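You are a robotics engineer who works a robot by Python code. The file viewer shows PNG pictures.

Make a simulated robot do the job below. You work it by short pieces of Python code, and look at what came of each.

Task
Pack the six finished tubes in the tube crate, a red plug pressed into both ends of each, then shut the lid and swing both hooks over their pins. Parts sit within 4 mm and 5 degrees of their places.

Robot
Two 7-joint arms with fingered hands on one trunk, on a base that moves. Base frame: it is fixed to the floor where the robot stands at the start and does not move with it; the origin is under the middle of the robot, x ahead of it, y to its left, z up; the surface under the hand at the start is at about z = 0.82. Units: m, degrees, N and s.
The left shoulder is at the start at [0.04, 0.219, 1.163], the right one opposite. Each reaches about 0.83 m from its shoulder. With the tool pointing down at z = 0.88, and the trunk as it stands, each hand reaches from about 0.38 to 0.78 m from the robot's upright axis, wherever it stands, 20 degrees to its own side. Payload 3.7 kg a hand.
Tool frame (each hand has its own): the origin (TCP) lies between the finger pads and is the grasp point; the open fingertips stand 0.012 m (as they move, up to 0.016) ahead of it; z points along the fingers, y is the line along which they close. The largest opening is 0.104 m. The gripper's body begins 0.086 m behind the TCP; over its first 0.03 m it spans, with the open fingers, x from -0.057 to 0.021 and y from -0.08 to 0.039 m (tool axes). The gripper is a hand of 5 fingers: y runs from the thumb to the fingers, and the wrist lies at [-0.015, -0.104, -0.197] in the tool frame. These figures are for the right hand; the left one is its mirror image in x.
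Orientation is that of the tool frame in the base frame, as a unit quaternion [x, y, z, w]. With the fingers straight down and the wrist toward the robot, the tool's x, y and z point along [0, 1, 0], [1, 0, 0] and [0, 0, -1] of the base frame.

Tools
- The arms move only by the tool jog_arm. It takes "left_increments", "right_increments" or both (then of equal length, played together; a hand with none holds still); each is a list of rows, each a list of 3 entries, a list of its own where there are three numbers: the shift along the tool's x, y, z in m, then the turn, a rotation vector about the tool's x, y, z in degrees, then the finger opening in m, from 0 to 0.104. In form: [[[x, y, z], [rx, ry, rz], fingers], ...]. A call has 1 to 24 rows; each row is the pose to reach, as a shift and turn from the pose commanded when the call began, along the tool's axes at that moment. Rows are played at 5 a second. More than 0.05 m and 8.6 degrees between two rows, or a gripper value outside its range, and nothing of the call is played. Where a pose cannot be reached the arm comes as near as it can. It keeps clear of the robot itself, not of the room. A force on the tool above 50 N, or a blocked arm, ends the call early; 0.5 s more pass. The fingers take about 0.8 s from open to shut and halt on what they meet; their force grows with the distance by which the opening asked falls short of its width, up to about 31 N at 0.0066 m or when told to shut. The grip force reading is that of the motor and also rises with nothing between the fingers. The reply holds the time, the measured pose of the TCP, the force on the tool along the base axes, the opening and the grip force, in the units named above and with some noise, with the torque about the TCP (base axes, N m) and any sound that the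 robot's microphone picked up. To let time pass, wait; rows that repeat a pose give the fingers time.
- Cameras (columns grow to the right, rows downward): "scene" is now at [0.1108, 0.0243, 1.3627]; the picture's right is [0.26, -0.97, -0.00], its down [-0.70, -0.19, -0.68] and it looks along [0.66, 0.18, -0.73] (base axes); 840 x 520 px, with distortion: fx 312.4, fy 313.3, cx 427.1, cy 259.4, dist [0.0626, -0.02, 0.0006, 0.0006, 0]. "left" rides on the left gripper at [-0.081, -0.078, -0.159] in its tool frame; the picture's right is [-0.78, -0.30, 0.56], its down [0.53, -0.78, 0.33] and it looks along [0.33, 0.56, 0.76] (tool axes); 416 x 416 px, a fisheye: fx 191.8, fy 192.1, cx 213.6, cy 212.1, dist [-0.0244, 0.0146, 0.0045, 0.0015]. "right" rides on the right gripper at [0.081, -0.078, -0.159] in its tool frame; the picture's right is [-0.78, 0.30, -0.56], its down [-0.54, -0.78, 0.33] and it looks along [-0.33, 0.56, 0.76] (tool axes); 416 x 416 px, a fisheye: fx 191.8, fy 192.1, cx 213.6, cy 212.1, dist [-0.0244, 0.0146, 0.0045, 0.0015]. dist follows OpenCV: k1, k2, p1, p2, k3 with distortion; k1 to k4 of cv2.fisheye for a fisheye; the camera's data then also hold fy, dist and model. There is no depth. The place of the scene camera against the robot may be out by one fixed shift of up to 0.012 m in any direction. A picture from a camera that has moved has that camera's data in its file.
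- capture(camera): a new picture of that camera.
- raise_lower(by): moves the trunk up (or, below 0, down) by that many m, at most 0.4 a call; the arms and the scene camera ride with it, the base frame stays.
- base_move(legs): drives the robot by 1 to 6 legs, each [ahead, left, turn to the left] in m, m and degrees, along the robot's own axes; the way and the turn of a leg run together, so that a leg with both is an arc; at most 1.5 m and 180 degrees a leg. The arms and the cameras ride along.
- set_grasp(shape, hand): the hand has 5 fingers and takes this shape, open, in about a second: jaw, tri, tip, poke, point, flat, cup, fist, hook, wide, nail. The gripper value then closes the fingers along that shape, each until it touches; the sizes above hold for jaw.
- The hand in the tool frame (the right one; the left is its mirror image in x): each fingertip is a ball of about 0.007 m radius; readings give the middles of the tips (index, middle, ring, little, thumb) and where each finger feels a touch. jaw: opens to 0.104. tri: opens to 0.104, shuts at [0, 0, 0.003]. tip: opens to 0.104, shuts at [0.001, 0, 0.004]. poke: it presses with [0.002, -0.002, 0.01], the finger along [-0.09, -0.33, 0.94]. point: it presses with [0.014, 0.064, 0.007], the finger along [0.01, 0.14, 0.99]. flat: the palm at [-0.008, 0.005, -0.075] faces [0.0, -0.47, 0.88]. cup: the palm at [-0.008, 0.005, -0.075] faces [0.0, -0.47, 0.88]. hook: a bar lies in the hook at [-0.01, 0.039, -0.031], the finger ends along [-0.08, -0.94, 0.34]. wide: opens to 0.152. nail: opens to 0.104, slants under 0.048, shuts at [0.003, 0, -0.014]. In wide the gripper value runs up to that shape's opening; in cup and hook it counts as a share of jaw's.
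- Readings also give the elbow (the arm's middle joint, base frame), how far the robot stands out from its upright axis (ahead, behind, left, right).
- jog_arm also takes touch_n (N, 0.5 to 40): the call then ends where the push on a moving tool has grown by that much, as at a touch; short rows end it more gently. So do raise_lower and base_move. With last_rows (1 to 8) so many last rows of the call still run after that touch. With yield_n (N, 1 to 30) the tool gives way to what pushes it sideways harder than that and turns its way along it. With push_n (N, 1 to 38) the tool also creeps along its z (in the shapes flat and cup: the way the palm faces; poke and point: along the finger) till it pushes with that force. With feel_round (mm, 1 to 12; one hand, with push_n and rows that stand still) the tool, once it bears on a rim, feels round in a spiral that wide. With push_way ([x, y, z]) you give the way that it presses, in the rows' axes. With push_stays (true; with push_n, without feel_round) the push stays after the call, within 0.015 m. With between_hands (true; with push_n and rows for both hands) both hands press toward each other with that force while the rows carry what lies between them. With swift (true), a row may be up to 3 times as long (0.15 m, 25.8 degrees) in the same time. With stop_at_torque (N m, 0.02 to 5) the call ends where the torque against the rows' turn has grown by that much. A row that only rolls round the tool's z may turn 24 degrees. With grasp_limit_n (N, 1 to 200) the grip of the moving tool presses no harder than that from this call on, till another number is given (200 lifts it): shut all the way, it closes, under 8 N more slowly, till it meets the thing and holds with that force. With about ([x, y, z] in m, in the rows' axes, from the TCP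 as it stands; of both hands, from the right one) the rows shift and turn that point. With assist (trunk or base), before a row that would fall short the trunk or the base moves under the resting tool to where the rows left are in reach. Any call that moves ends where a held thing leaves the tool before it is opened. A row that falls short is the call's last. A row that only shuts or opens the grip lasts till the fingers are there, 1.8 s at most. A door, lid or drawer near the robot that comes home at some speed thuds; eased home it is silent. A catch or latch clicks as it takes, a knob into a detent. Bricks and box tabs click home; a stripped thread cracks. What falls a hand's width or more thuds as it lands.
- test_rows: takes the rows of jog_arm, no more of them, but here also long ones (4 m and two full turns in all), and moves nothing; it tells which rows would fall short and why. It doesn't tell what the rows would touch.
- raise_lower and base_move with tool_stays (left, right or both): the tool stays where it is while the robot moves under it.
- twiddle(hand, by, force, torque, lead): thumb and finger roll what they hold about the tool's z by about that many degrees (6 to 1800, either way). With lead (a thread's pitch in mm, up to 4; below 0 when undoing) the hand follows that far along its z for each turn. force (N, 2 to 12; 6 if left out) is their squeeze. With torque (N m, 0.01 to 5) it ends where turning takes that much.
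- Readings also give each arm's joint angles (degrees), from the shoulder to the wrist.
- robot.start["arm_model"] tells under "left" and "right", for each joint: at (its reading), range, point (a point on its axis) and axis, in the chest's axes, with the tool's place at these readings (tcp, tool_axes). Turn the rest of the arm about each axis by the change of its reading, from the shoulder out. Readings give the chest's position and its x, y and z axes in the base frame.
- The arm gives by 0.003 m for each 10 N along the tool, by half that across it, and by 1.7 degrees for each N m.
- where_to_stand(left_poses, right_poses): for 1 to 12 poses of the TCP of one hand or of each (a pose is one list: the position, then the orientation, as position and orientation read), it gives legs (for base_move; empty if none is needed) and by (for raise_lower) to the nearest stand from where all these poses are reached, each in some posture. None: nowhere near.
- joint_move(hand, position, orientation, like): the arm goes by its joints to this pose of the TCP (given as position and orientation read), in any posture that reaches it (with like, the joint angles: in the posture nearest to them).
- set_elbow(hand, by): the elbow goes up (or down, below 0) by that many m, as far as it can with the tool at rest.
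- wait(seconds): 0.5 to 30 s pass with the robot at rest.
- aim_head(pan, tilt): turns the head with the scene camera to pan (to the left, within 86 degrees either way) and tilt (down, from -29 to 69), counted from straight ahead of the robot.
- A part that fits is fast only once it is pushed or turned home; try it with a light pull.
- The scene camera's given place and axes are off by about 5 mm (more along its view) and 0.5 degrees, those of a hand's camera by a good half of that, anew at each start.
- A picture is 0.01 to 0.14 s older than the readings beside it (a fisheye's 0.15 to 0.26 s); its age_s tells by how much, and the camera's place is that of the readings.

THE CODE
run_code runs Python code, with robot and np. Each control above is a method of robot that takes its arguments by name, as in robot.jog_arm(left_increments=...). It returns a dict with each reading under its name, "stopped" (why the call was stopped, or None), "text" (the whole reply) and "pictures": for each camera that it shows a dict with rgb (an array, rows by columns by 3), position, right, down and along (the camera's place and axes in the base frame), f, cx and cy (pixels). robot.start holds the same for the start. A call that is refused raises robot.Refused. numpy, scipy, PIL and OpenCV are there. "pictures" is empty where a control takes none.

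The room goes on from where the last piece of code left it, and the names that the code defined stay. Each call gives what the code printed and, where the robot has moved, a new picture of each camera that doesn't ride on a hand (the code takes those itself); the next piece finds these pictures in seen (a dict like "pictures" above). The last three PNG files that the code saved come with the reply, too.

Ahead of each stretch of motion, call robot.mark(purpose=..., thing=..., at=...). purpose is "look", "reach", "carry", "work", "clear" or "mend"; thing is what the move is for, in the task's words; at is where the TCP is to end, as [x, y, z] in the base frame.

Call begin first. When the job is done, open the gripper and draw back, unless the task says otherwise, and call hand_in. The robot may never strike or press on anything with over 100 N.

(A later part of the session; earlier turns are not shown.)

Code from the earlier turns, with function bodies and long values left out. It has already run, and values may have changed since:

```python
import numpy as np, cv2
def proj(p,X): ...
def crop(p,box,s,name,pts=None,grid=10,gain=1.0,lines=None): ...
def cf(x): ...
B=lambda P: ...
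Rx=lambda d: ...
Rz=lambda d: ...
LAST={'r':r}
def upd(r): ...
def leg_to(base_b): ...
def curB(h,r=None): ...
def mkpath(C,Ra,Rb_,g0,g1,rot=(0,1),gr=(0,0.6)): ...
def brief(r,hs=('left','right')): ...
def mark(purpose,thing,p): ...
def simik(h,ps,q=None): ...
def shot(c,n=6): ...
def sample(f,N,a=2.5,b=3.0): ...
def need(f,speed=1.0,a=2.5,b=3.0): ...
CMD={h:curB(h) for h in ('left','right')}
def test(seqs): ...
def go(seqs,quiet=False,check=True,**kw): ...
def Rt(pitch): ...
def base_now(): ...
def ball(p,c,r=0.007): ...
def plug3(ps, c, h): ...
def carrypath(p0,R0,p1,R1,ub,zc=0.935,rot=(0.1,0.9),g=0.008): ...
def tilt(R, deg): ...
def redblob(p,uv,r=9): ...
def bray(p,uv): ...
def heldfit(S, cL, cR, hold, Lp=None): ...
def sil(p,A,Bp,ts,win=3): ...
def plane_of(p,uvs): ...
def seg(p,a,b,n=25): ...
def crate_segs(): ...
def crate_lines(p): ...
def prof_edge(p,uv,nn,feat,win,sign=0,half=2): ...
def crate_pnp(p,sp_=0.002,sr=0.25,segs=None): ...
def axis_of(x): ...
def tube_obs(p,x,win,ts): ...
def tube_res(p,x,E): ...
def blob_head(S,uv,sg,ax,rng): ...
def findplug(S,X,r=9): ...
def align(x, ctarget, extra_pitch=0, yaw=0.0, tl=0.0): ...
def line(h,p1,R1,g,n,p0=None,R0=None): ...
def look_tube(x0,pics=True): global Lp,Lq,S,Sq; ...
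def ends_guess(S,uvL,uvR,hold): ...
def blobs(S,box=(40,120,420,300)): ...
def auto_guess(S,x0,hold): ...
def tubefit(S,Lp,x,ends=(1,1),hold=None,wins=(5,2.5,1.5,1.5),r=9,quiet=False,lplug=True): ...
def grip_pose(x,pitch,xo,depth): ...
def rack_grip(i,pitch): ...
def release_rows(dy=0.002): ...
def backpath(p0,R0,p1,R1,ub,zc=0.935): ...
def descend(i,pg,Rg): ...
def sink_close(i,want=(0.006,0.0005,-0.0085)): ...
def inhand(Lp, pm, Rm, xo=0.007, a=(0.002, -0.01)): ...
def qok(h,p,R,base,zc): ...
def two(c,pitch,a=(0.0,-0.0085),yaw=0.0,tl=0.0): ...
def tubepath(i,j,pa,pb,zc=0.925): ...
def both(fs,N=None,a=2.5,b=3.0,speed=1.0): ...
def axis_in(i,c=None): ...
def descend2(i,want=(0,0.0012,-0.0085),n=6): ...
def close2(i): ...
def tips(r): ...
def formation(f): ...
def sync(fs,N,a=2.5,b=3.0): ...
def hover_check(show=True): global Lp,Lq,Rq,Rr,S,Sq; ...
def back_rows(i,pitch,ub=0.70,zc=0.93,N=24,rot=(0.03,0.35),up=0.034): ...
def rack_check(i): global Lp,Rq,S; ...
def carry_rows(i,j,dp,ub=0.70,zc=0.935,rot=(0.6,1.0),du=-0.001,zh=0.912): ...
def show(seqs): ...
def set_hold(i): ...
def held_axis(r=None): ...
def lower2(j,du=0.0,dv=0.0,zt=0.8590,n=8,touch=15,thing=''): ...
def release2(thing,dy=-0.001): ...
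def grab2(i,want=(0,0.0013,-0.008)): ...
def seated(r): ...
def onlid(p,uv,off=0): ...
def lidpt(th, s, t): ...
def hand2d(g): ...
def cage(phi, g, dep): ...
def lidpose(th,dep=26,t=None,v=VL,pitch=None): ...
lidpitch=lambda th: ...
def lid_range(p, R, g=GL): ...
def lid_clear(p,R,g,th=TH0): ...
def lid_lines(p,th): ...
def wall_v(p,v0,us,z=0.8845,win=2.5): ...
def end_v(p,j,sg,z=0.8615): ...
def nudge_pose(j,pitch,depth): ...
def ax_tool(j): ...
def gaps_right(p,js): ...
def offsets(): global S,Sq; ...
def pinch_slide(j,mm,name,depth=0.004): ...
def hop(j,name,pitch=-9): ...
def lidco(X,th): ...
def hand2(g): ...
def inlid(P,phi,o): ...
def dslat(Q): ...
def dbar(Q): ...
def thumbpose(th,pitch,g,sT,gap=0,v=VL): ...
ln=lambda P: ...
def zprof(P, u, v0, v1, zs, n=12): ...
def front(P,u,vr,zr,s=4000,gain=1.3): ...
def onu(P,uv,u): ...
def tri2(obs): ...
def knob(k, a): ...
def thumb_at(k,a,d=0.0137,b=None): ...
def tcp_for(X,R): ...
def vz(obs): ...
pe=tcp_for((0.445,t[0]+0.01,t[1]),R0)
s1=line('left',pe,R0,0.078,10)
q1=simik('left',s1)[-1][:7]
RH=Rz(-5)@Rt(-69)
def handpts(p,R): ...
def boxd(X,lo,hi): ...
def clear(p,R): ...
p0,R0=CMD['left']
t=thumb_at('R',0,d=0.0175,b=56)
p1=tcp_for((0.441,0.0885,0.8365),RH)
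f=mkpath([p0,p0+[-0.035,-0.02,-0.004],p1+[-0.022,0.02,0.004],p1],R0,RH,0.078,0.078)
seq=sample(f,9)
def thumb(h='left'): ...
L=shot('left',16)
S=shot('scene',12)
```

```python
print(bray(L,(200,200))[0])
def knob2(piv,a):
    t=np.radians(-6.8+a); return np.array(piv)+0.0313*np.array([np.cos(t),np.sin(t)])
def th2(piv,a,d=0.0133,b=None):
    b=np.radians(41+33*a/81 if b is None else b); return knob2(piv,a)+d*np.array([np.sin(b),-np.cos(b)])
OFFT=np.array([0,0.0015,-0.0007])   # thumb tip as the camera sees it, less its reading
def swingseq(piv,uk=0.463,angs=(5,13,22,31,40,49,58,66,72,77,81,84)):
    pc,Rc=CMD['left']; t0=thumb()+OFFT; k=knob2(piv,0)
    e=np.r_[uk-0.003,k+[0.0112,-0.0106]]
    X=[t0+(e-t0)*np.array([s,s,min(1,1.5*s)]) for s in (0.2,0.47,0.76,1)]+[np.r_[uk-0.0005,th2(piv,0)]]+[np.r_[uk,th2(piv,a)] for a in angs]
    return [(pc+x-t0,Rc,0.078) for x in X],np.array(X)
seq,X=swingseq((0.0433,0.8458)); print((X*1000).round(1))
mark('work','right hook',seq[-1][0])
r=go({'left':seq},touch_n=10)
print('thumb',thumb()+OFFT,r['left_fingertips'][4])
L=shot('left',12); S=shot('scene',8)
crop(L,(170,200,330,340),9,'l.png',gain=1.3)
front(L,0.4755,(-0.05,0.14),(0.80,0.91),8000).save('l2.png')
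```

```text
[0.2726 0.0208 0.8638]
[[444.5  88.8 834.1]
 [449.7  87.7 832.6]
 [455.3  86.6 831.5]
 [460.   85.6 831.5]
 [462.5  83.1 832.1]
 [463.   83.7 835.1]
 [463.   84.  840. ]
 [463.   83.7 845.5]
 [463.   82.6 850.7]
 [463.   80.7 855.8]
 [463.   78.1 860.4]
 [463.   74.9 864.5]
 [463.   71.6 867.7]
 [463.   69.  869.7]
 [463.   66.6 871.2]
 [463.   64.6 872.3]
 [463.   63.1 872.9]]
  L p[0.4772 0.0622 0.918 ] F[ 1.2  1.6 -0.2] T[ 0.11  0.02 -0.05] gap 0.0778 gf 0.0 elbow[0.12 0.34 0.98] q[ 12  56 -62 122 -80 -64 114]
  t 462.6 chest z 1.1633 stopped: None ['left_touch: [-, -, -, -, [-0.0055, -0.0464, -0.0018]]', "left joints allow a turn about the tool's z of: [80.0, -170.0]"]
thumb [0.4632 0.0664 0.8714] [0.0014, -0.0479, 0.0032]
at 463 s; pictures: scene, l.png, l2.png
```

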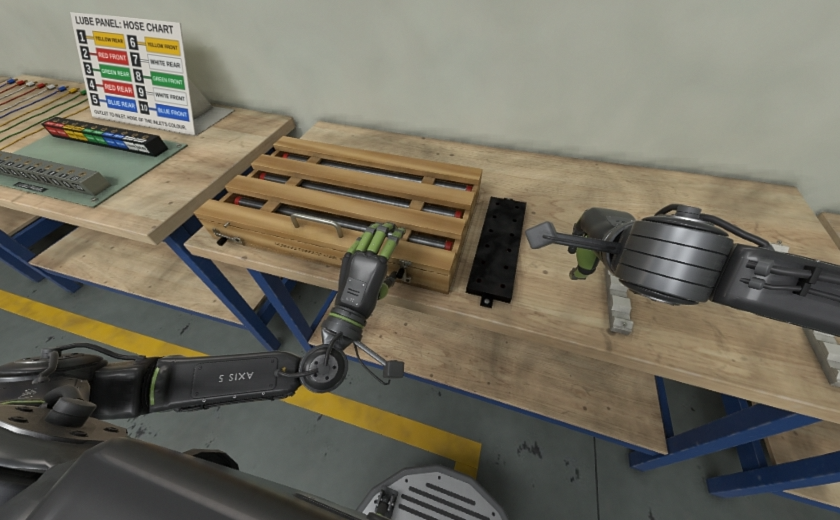

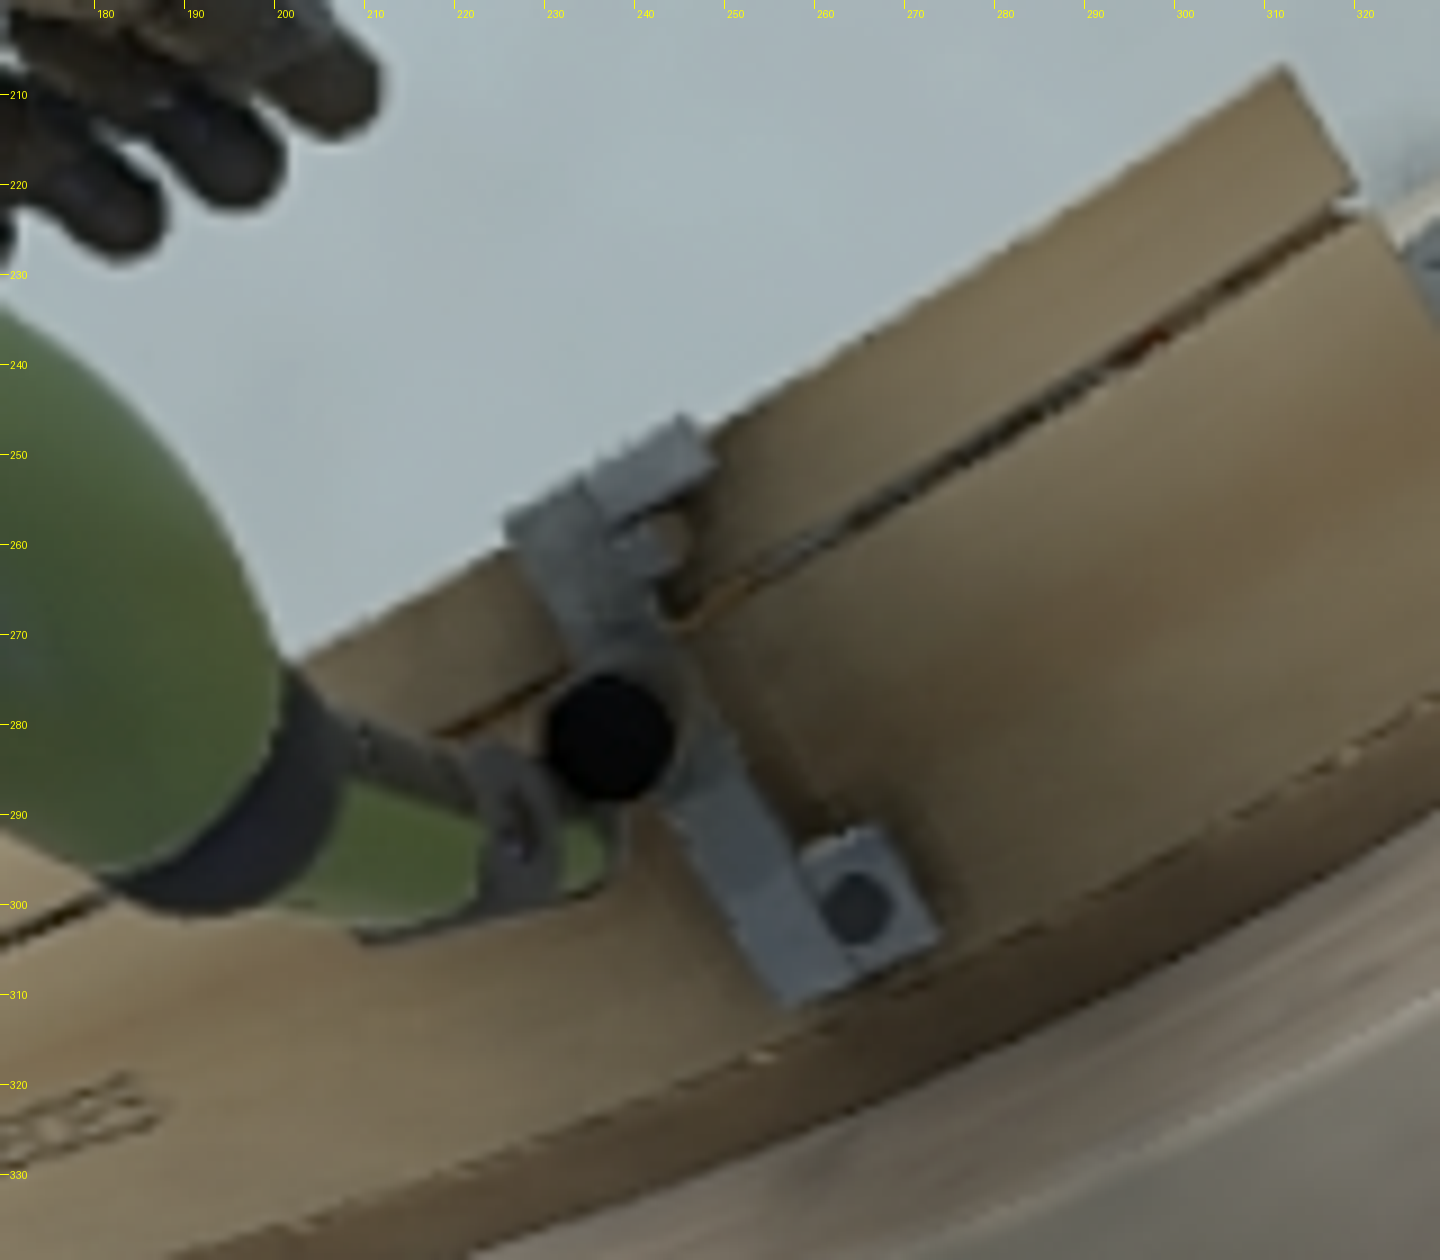

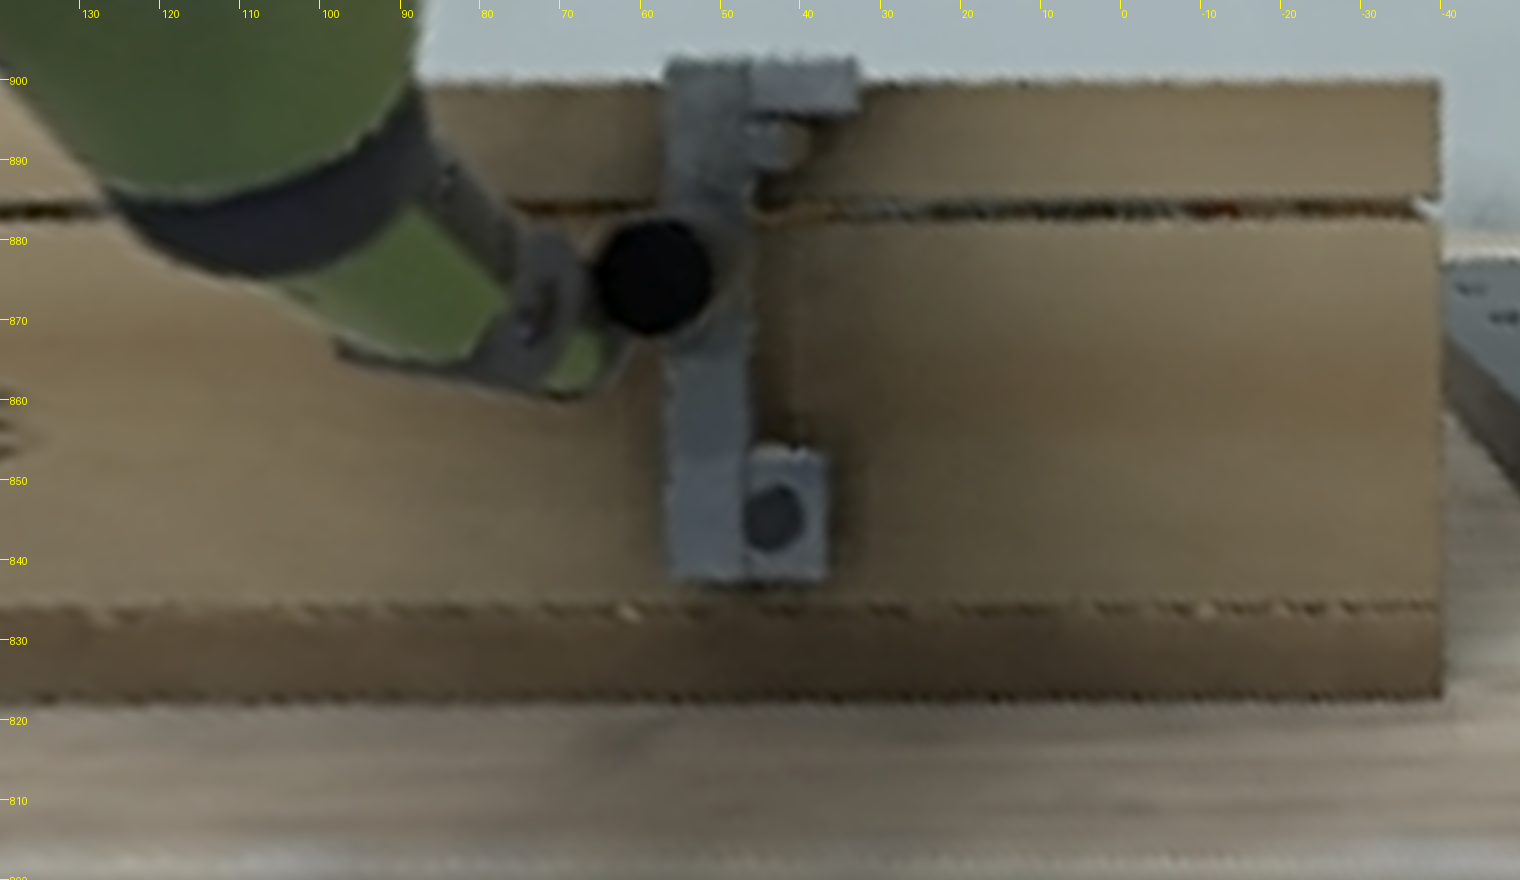

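```python
pc,Rc=CMD['left']; p1=tcp_for((0.424,0.100,0.850),Rc)
f=mkpath([pc,pc+[-0.004,0.012,-0.002],p1+[0.012,-0.006,0.008],p1],Rc,Rc,0.078,0.078)
seq=sample(f,5,a=2,b=1.6)
for p,R,g in seq: print(p.round(4),clear(p,R))
mark('clear','right hook',p1)
r=go({'left':seq})
L1=shot('left',6)
front(L1,0.4755,(-0.05,0.14),(0.80,0.91),8000).save('l1.png')
b=base_now(); leg=leg_to((b[0],b[1]+0.392,b[2])); print(b,leg)
mark('reach','left hook',p1+[0,0.392,0])
r=upd(robot.base_move(legs=[leg])); brief(r)
for h in ('left','right'): CMD[h]=curB(h)
print(base_now(),'thumb',thumb())
L=shot('left',16); S=shot('scene',12); Rr=shot('right',8)
front(L,0.4755,(0.36,0.55),(0.80,0.91),8000).save('l2.png')
crop(Rr,(0,0,416,416),3,'r.png',grid=0)
```

```text
[0.4736 0.0674 0.9175] [ 14.4  76.2  43.6 458. ]
[0.4633 0.0795 0.9113] [ 24.7  66.6  37.5 446.8]
[0.4497 0.0914 0.9029] [ 38.4  61.7  30.5 436.5]
[0.4389 0.0986 0.896 ] [ 35.9  63.2  29.  430.9]
[0.4373 0.0995 0.8949] [ 35.8  63.8  29.1 430.3]
  L p[0.4381 0.1014 0.8947] F[-0.8  0.2 -0.6] T[-0.01  0.02 -0.01] gap 0.0755 gf 0.1 elbow[0.09 0.36 1.01] q[  5  63 -64 121 -88 -70 125]
  t 464.0 chest z 1.1633 stopped: None ["left joints allow a turn about the tool's z of: [90.0, -190.0]"]
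(np.float64(0.021867131379848605), np.float64(-0.13443611332233776), np.float64(-0.40000000000000036)) [-0.002736654036800948, 0.3919904472365147, 0.0]
  L p[0.4386 0.4896 0.8939] F[-0.3  0.3  0. ] T[0.   0.02 0.02] gap 0.0755 gf 0.1 elbow[0.09 0.75 1.01] q[  5  63 -64 121 -88 -70 125]
  R p[0.5019 0.1511 0.9697] F[ 0.4  0.1 -0.2] T[ 0.01 -0.02  0.01] gap 0.0292 gf 0.1 elbow[ 0.32 -0.16  1.14] q[ 85  40 -89 126  36 -86  86]
  t 467.0 chest z 1.1632 stopped: None []
(np.float64(0.02345468643549074), np.float64(0.25550416373165585), np.float64(-0.6999999999999993)) thumb [0.4254 0.491  0.8489]
at 467 s; pictures: scene, l1.png, l2.png, r.png
```

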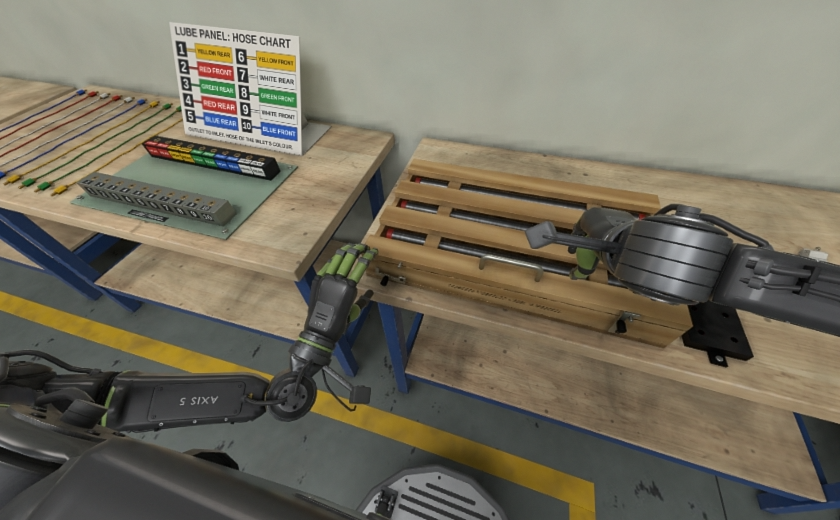

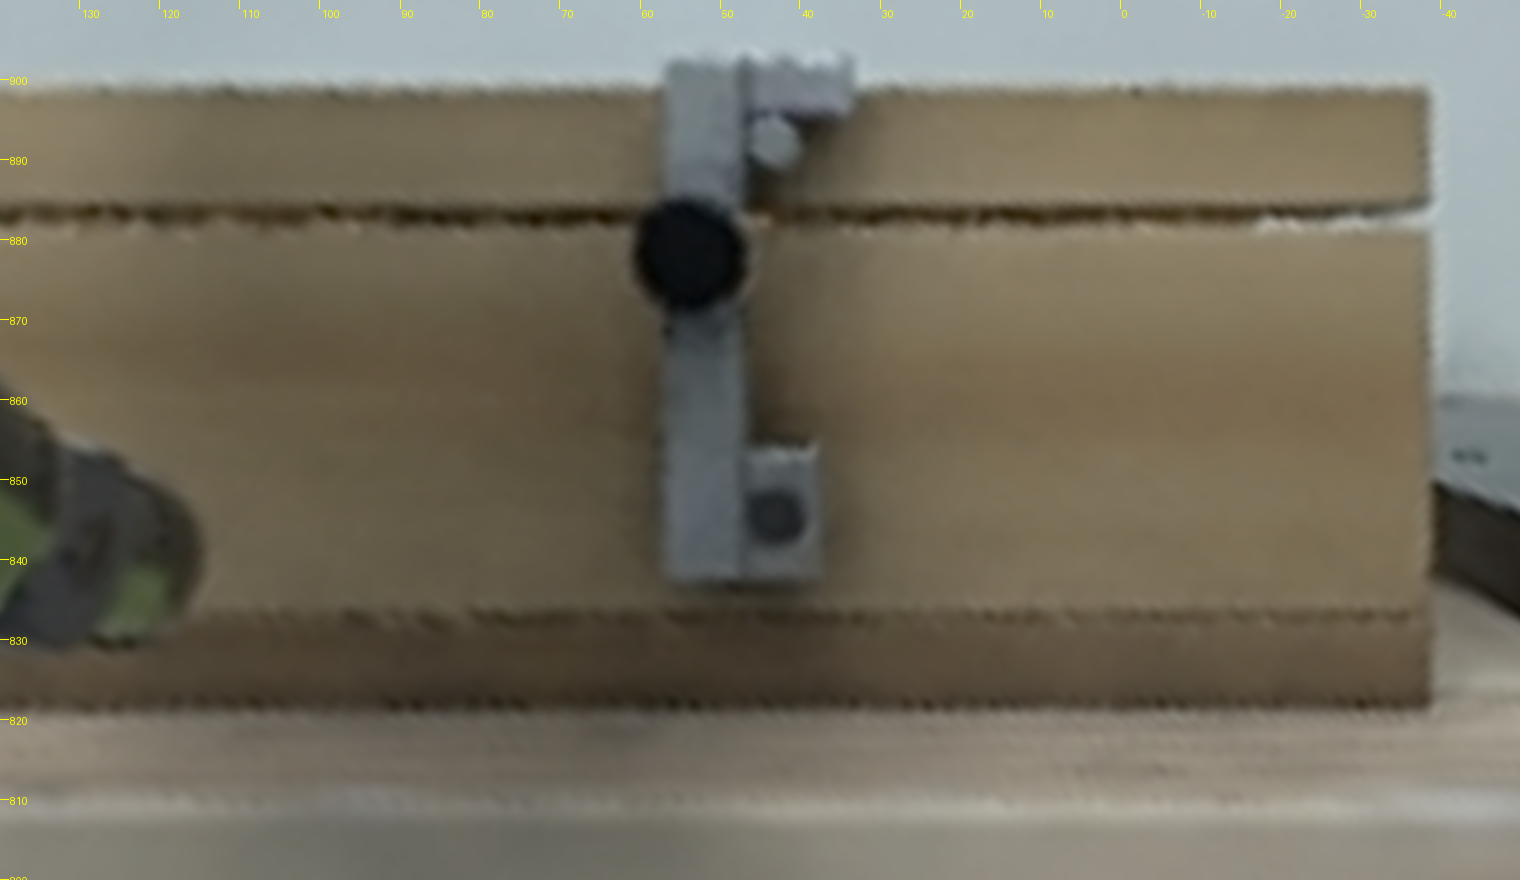

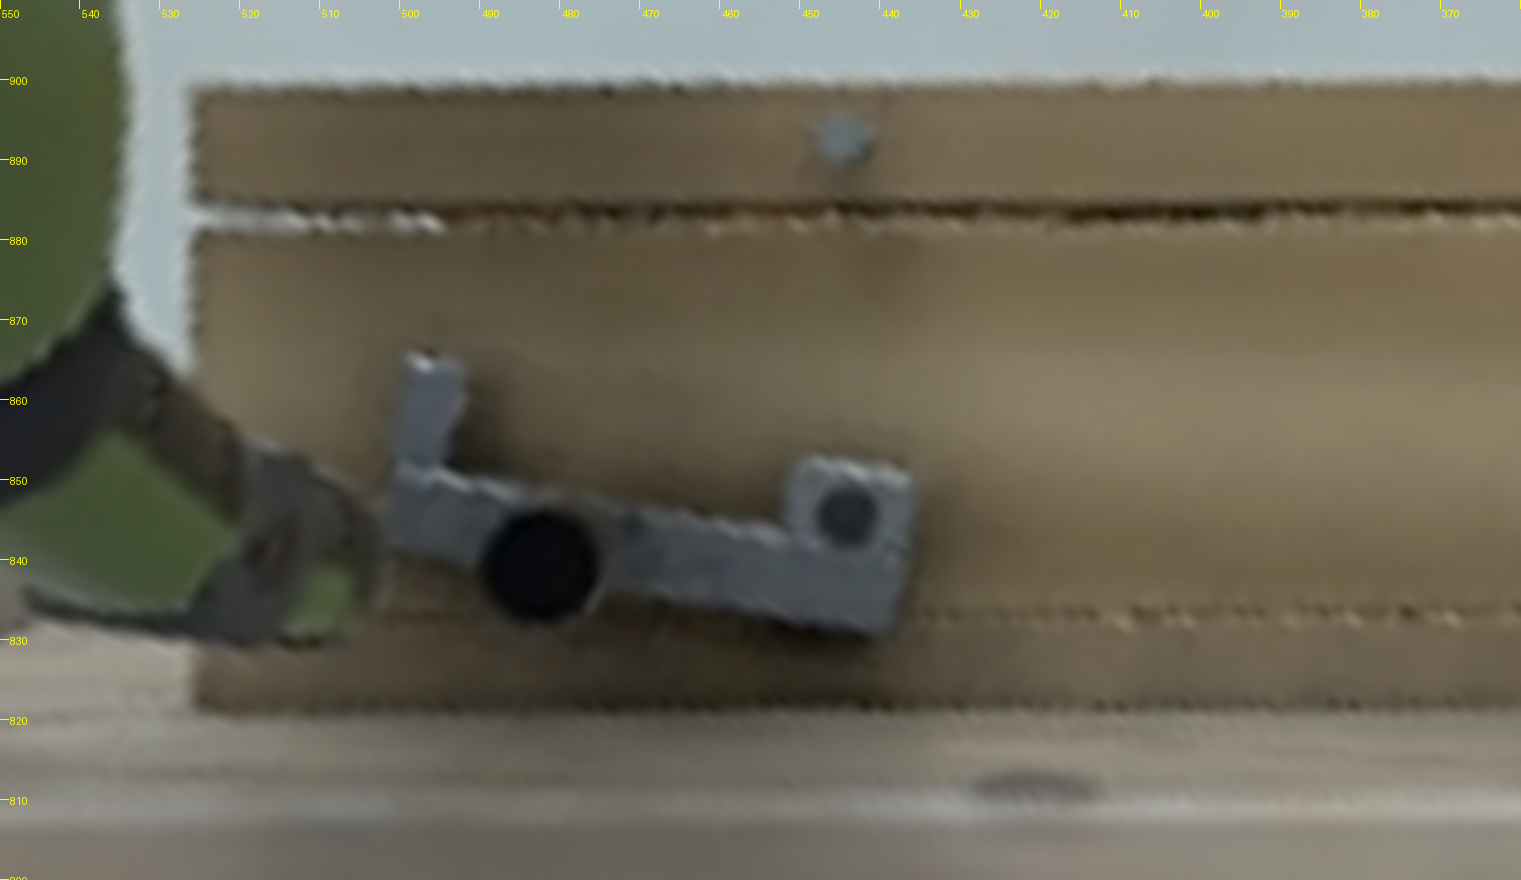

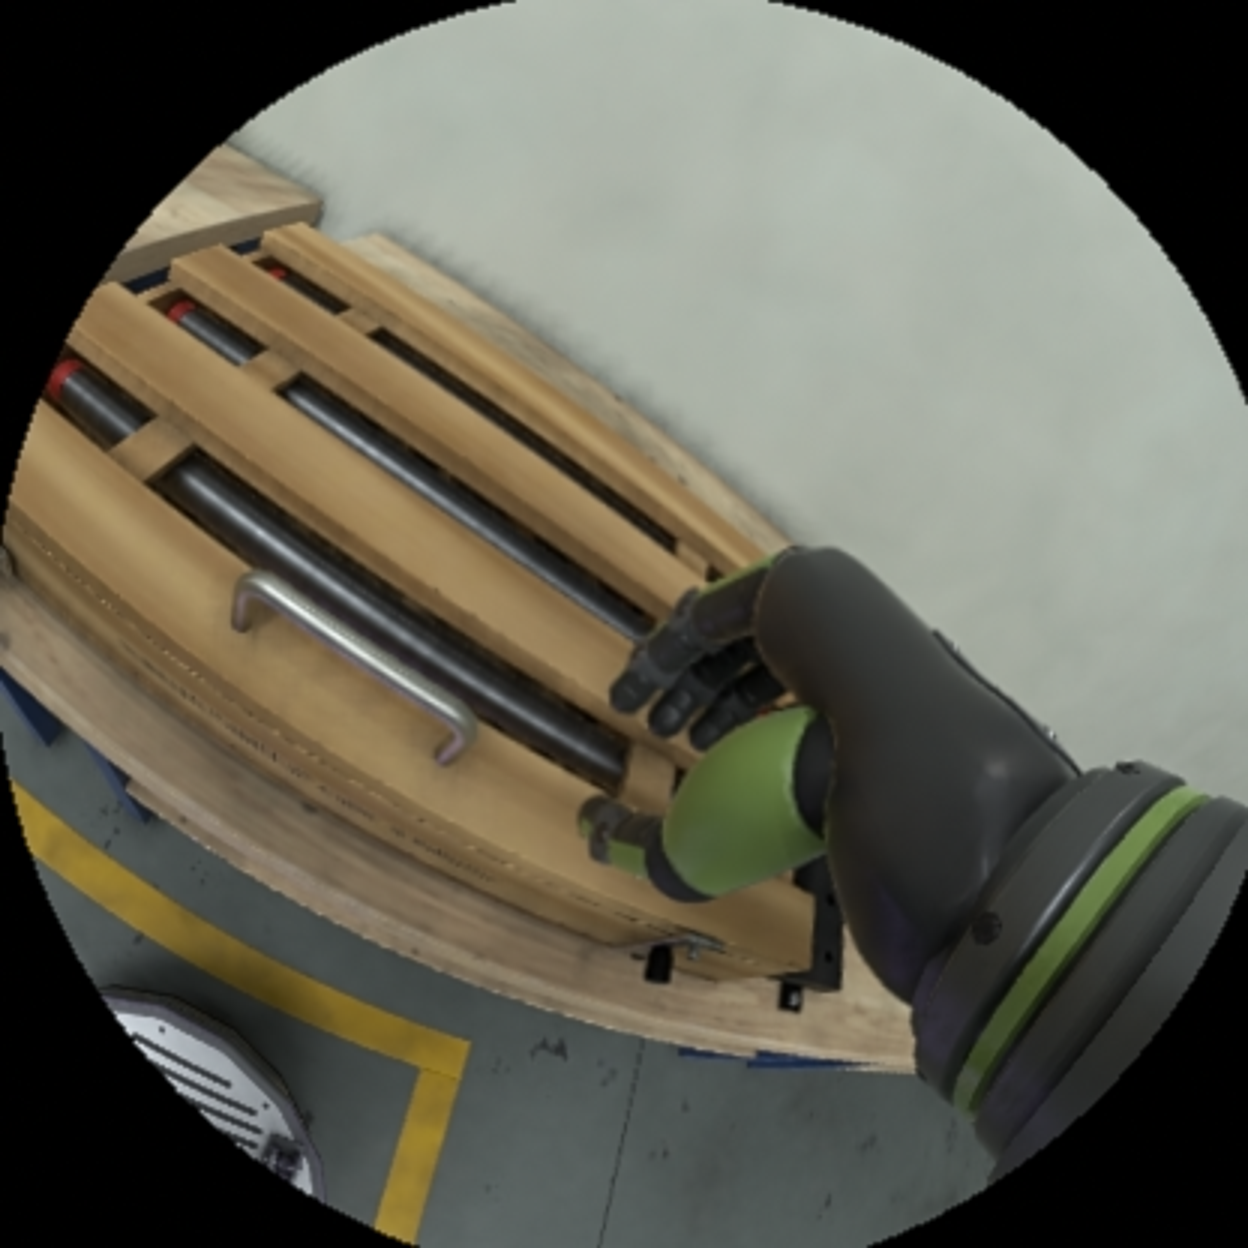

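```python
seq,X=swingseq((0.4440,0.8455)); print((X*1000).round(1)[:7],r['left_fingertips'][4])
mark('work','left hook',seq[-1][0])
r=go({'left':seq},touch_n=10)
print('thumb',thumb()+OFFT,r['left_fingertips'][4])
L=shot('left',12); S=shot('scene',8)
crop(L,(170,200,330,340),9,'l.png',gain=1.3)
front(L,0.4755,(0.36,0.55),(0.80,0.91),8000).save('l2.png')
```

```text
[[432.3 491.2 843.1]
 [441.6 489.6 836.2]
 [451.7 487.8 831.2]
 [460.  486.3 831.2]
 [462.5 483.8 831.8]
 [463.  484.4 834.8]
 [463.  484.7 839.7]] [0.0002, -0.0468, 0.0038]
  L p[0.4753 0.4616 0.9186] F[ 0.4  3.3 -0.8] T[ 0.13 -0.01 -0.05] gap 0.0796 gf 0.2 elbow[0.11 0.73 0.98] q[ 10  58 -60 122 -81 -64 116]
  t 471.6 chest z 1.1632 stopped: None ['left_touch: [-, -, -, -, [-0.0042, -0.046, -0.0018]]', "left joints allow a turn about the tool's z of: [80.0, -170.0]"]
thumb [0.4602 0.4662 0.8717] [0.0015, -0.0486, 0.0023]
at 472 s; pictures: scene, l.png, l2.png
```

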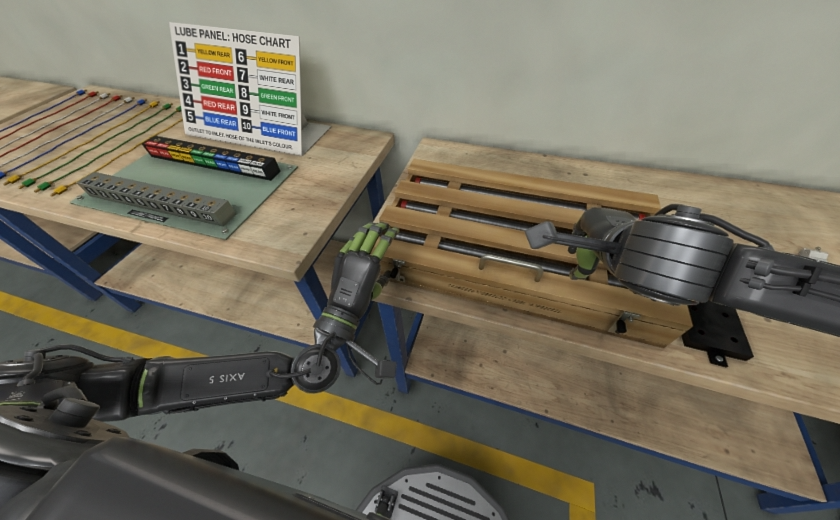

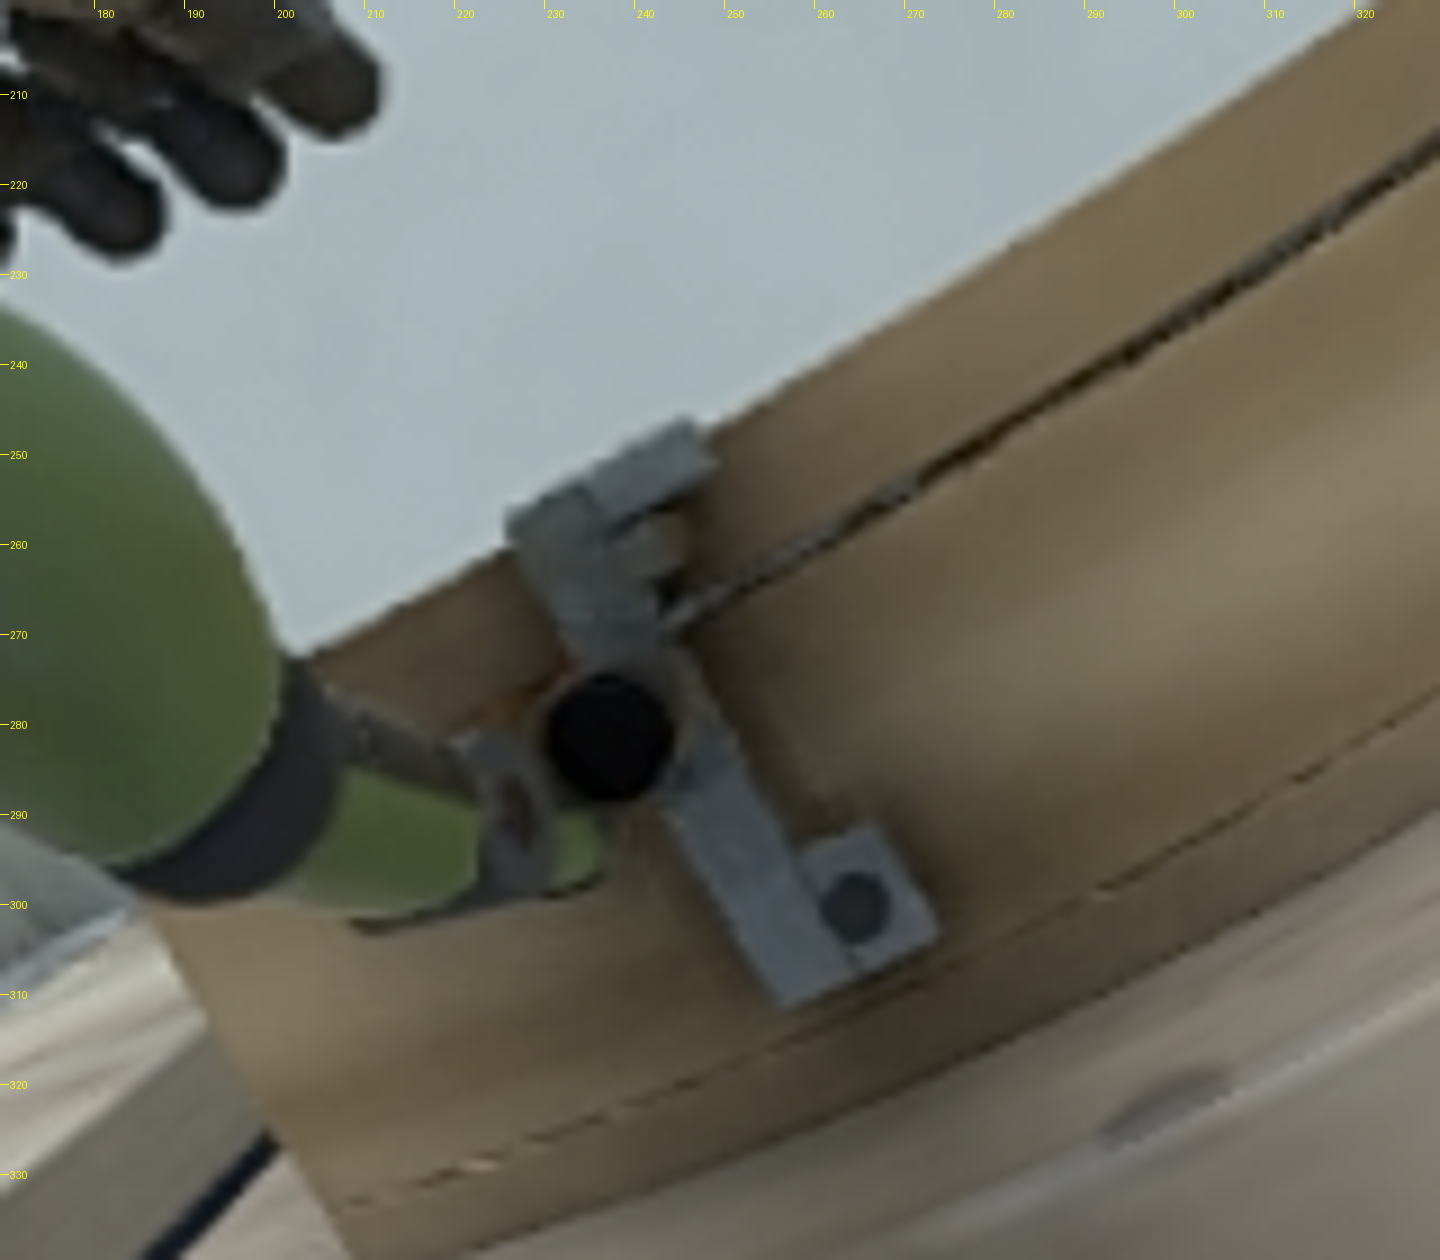

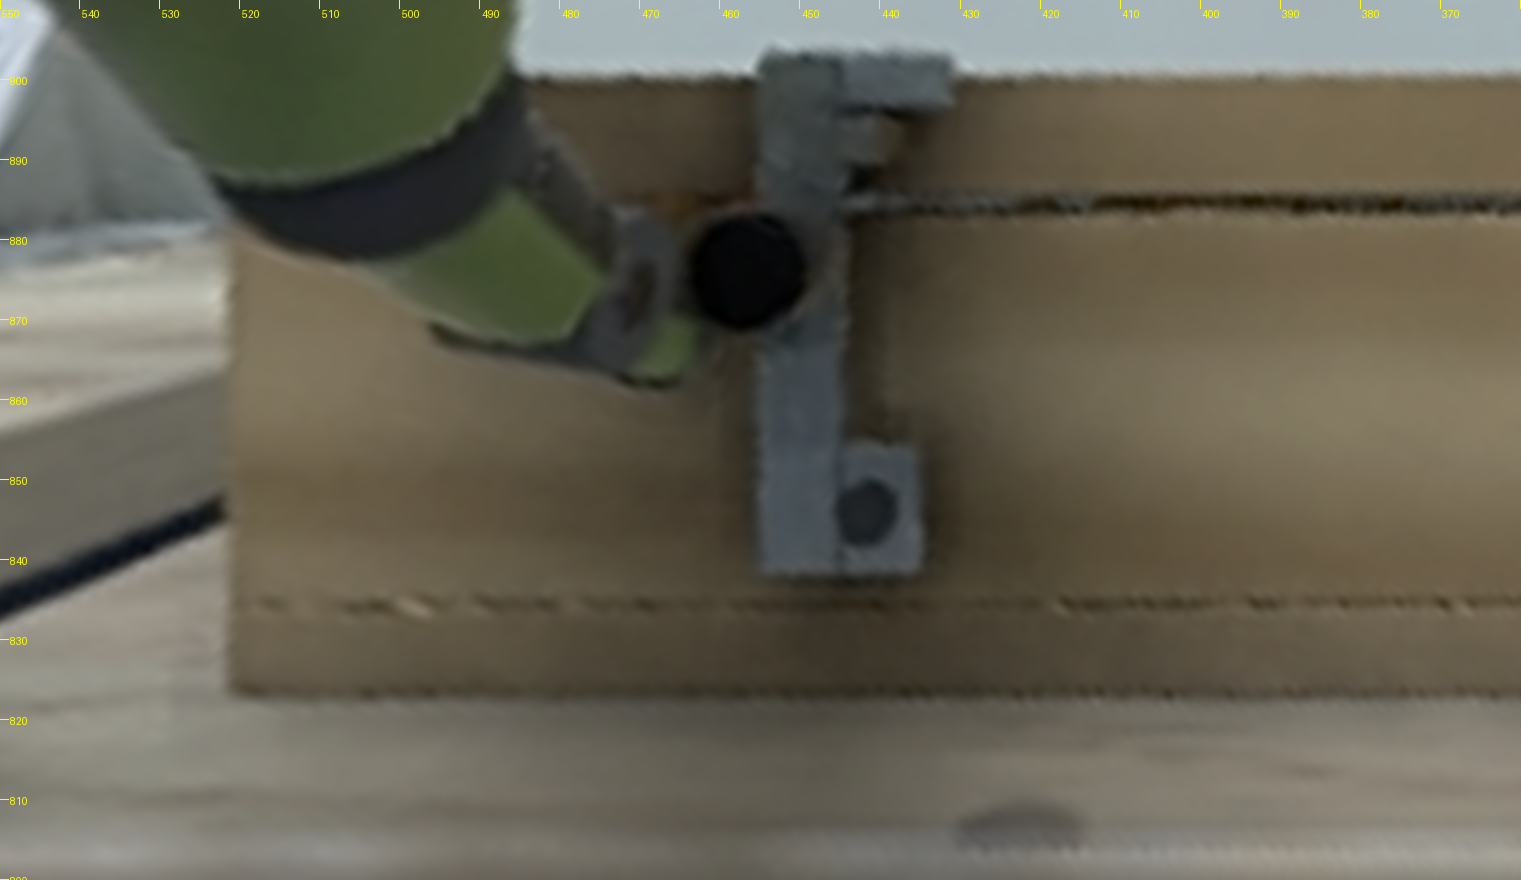

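```python
pc,Rc=CMD['left']; p1=tcp_for((0.424,0.500,0.860),Rc)
f=mkpath([pc,pc+[-0.004,0.012,-0.002],p1+[0.012,-0.006,0.005],p1],Rc,Rc,0.078,0.078)
sl=sample(f,5,a=2,b=1.6)
pr,Rr_=CMD['right']; pr1=pr+[-0.05,-0.04,0.02]
sr=[(p,R,g) for (p,R,_),g in zip(sample(mkpath([pr,pr1],Rr_,Rr_,0.03,0.03),5,a=2,b=1.6),(0.04,0.055,0.07,0.08,0.08))]
mark('clear','left hook',p1)
r=go({'left':sl,'right':sr})
L1=shot('left',10)
front(L1,0.4755,(0.36,0.55),(0.80,0.91),8000).save('l1.png')
mark('clear','tube crate',p1+[-0.16,0,0])
r=upd(robot.base_move(legs=[[-0.16,0,0]])); brief(r)
for h in ('left','right'): CMD[h]=curB(h)
L=shot('left',16); S=shot('scene',16); Rr=shot('right',12)
front(L,0.4755,(-0.06,0.55),(0.78,0.96),3000).save('l2.png')
crop(S,(340,100,720,330),5,'s.png')
```

```text
L p[0.4369 0.4986 0.9055] F[0.4 0.3 0.2] T[0.02 0.04 0.03] gap 0.0787 gf 0.0 elbow[0.09 0.75 1.02] q[  3  66 -61 123 -87 -69 125]
  R p[0.4518 0.1094 0.9889] F[-0.1 -0.9  0.3] T[-0.03 -0.    0.01] gap 0.081 gf 0.0 elbow[ 0.28 -0.2   1.15] q[ 86  50 -86 139  40 -90  87]
  t 473.7 chest z 1.164 stopped: None ["left joints allow a turn about the tool's z of: [100.0, -190.0]", "right joints allow a turn about the tool's z of: [80.0, -250.0]"]
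  L p[0.277  0.5022 0.9067] F[ 0.2 -0.2 -0.5] T[-0.01  0.   -0.03] gap 0.0787 gf 0.0 elbow[-0.08  0.76  1.02] q[  3  66 -61 123 -87 -69 125]
  R p[0.2923 0.113  0.9898] F[0.3 0.4 1.1] T[-0.01  0.01  0.01] gap 0.081 gf 0.1 elbow[ 0.12 -0.2   1.15] q[ 86  50 -86 139  40 -90  87]
  t 475.6 chest z 1.1631 stopped: None []
at 476 s; pictures: scene, l1.png, l2.png, s.png
```

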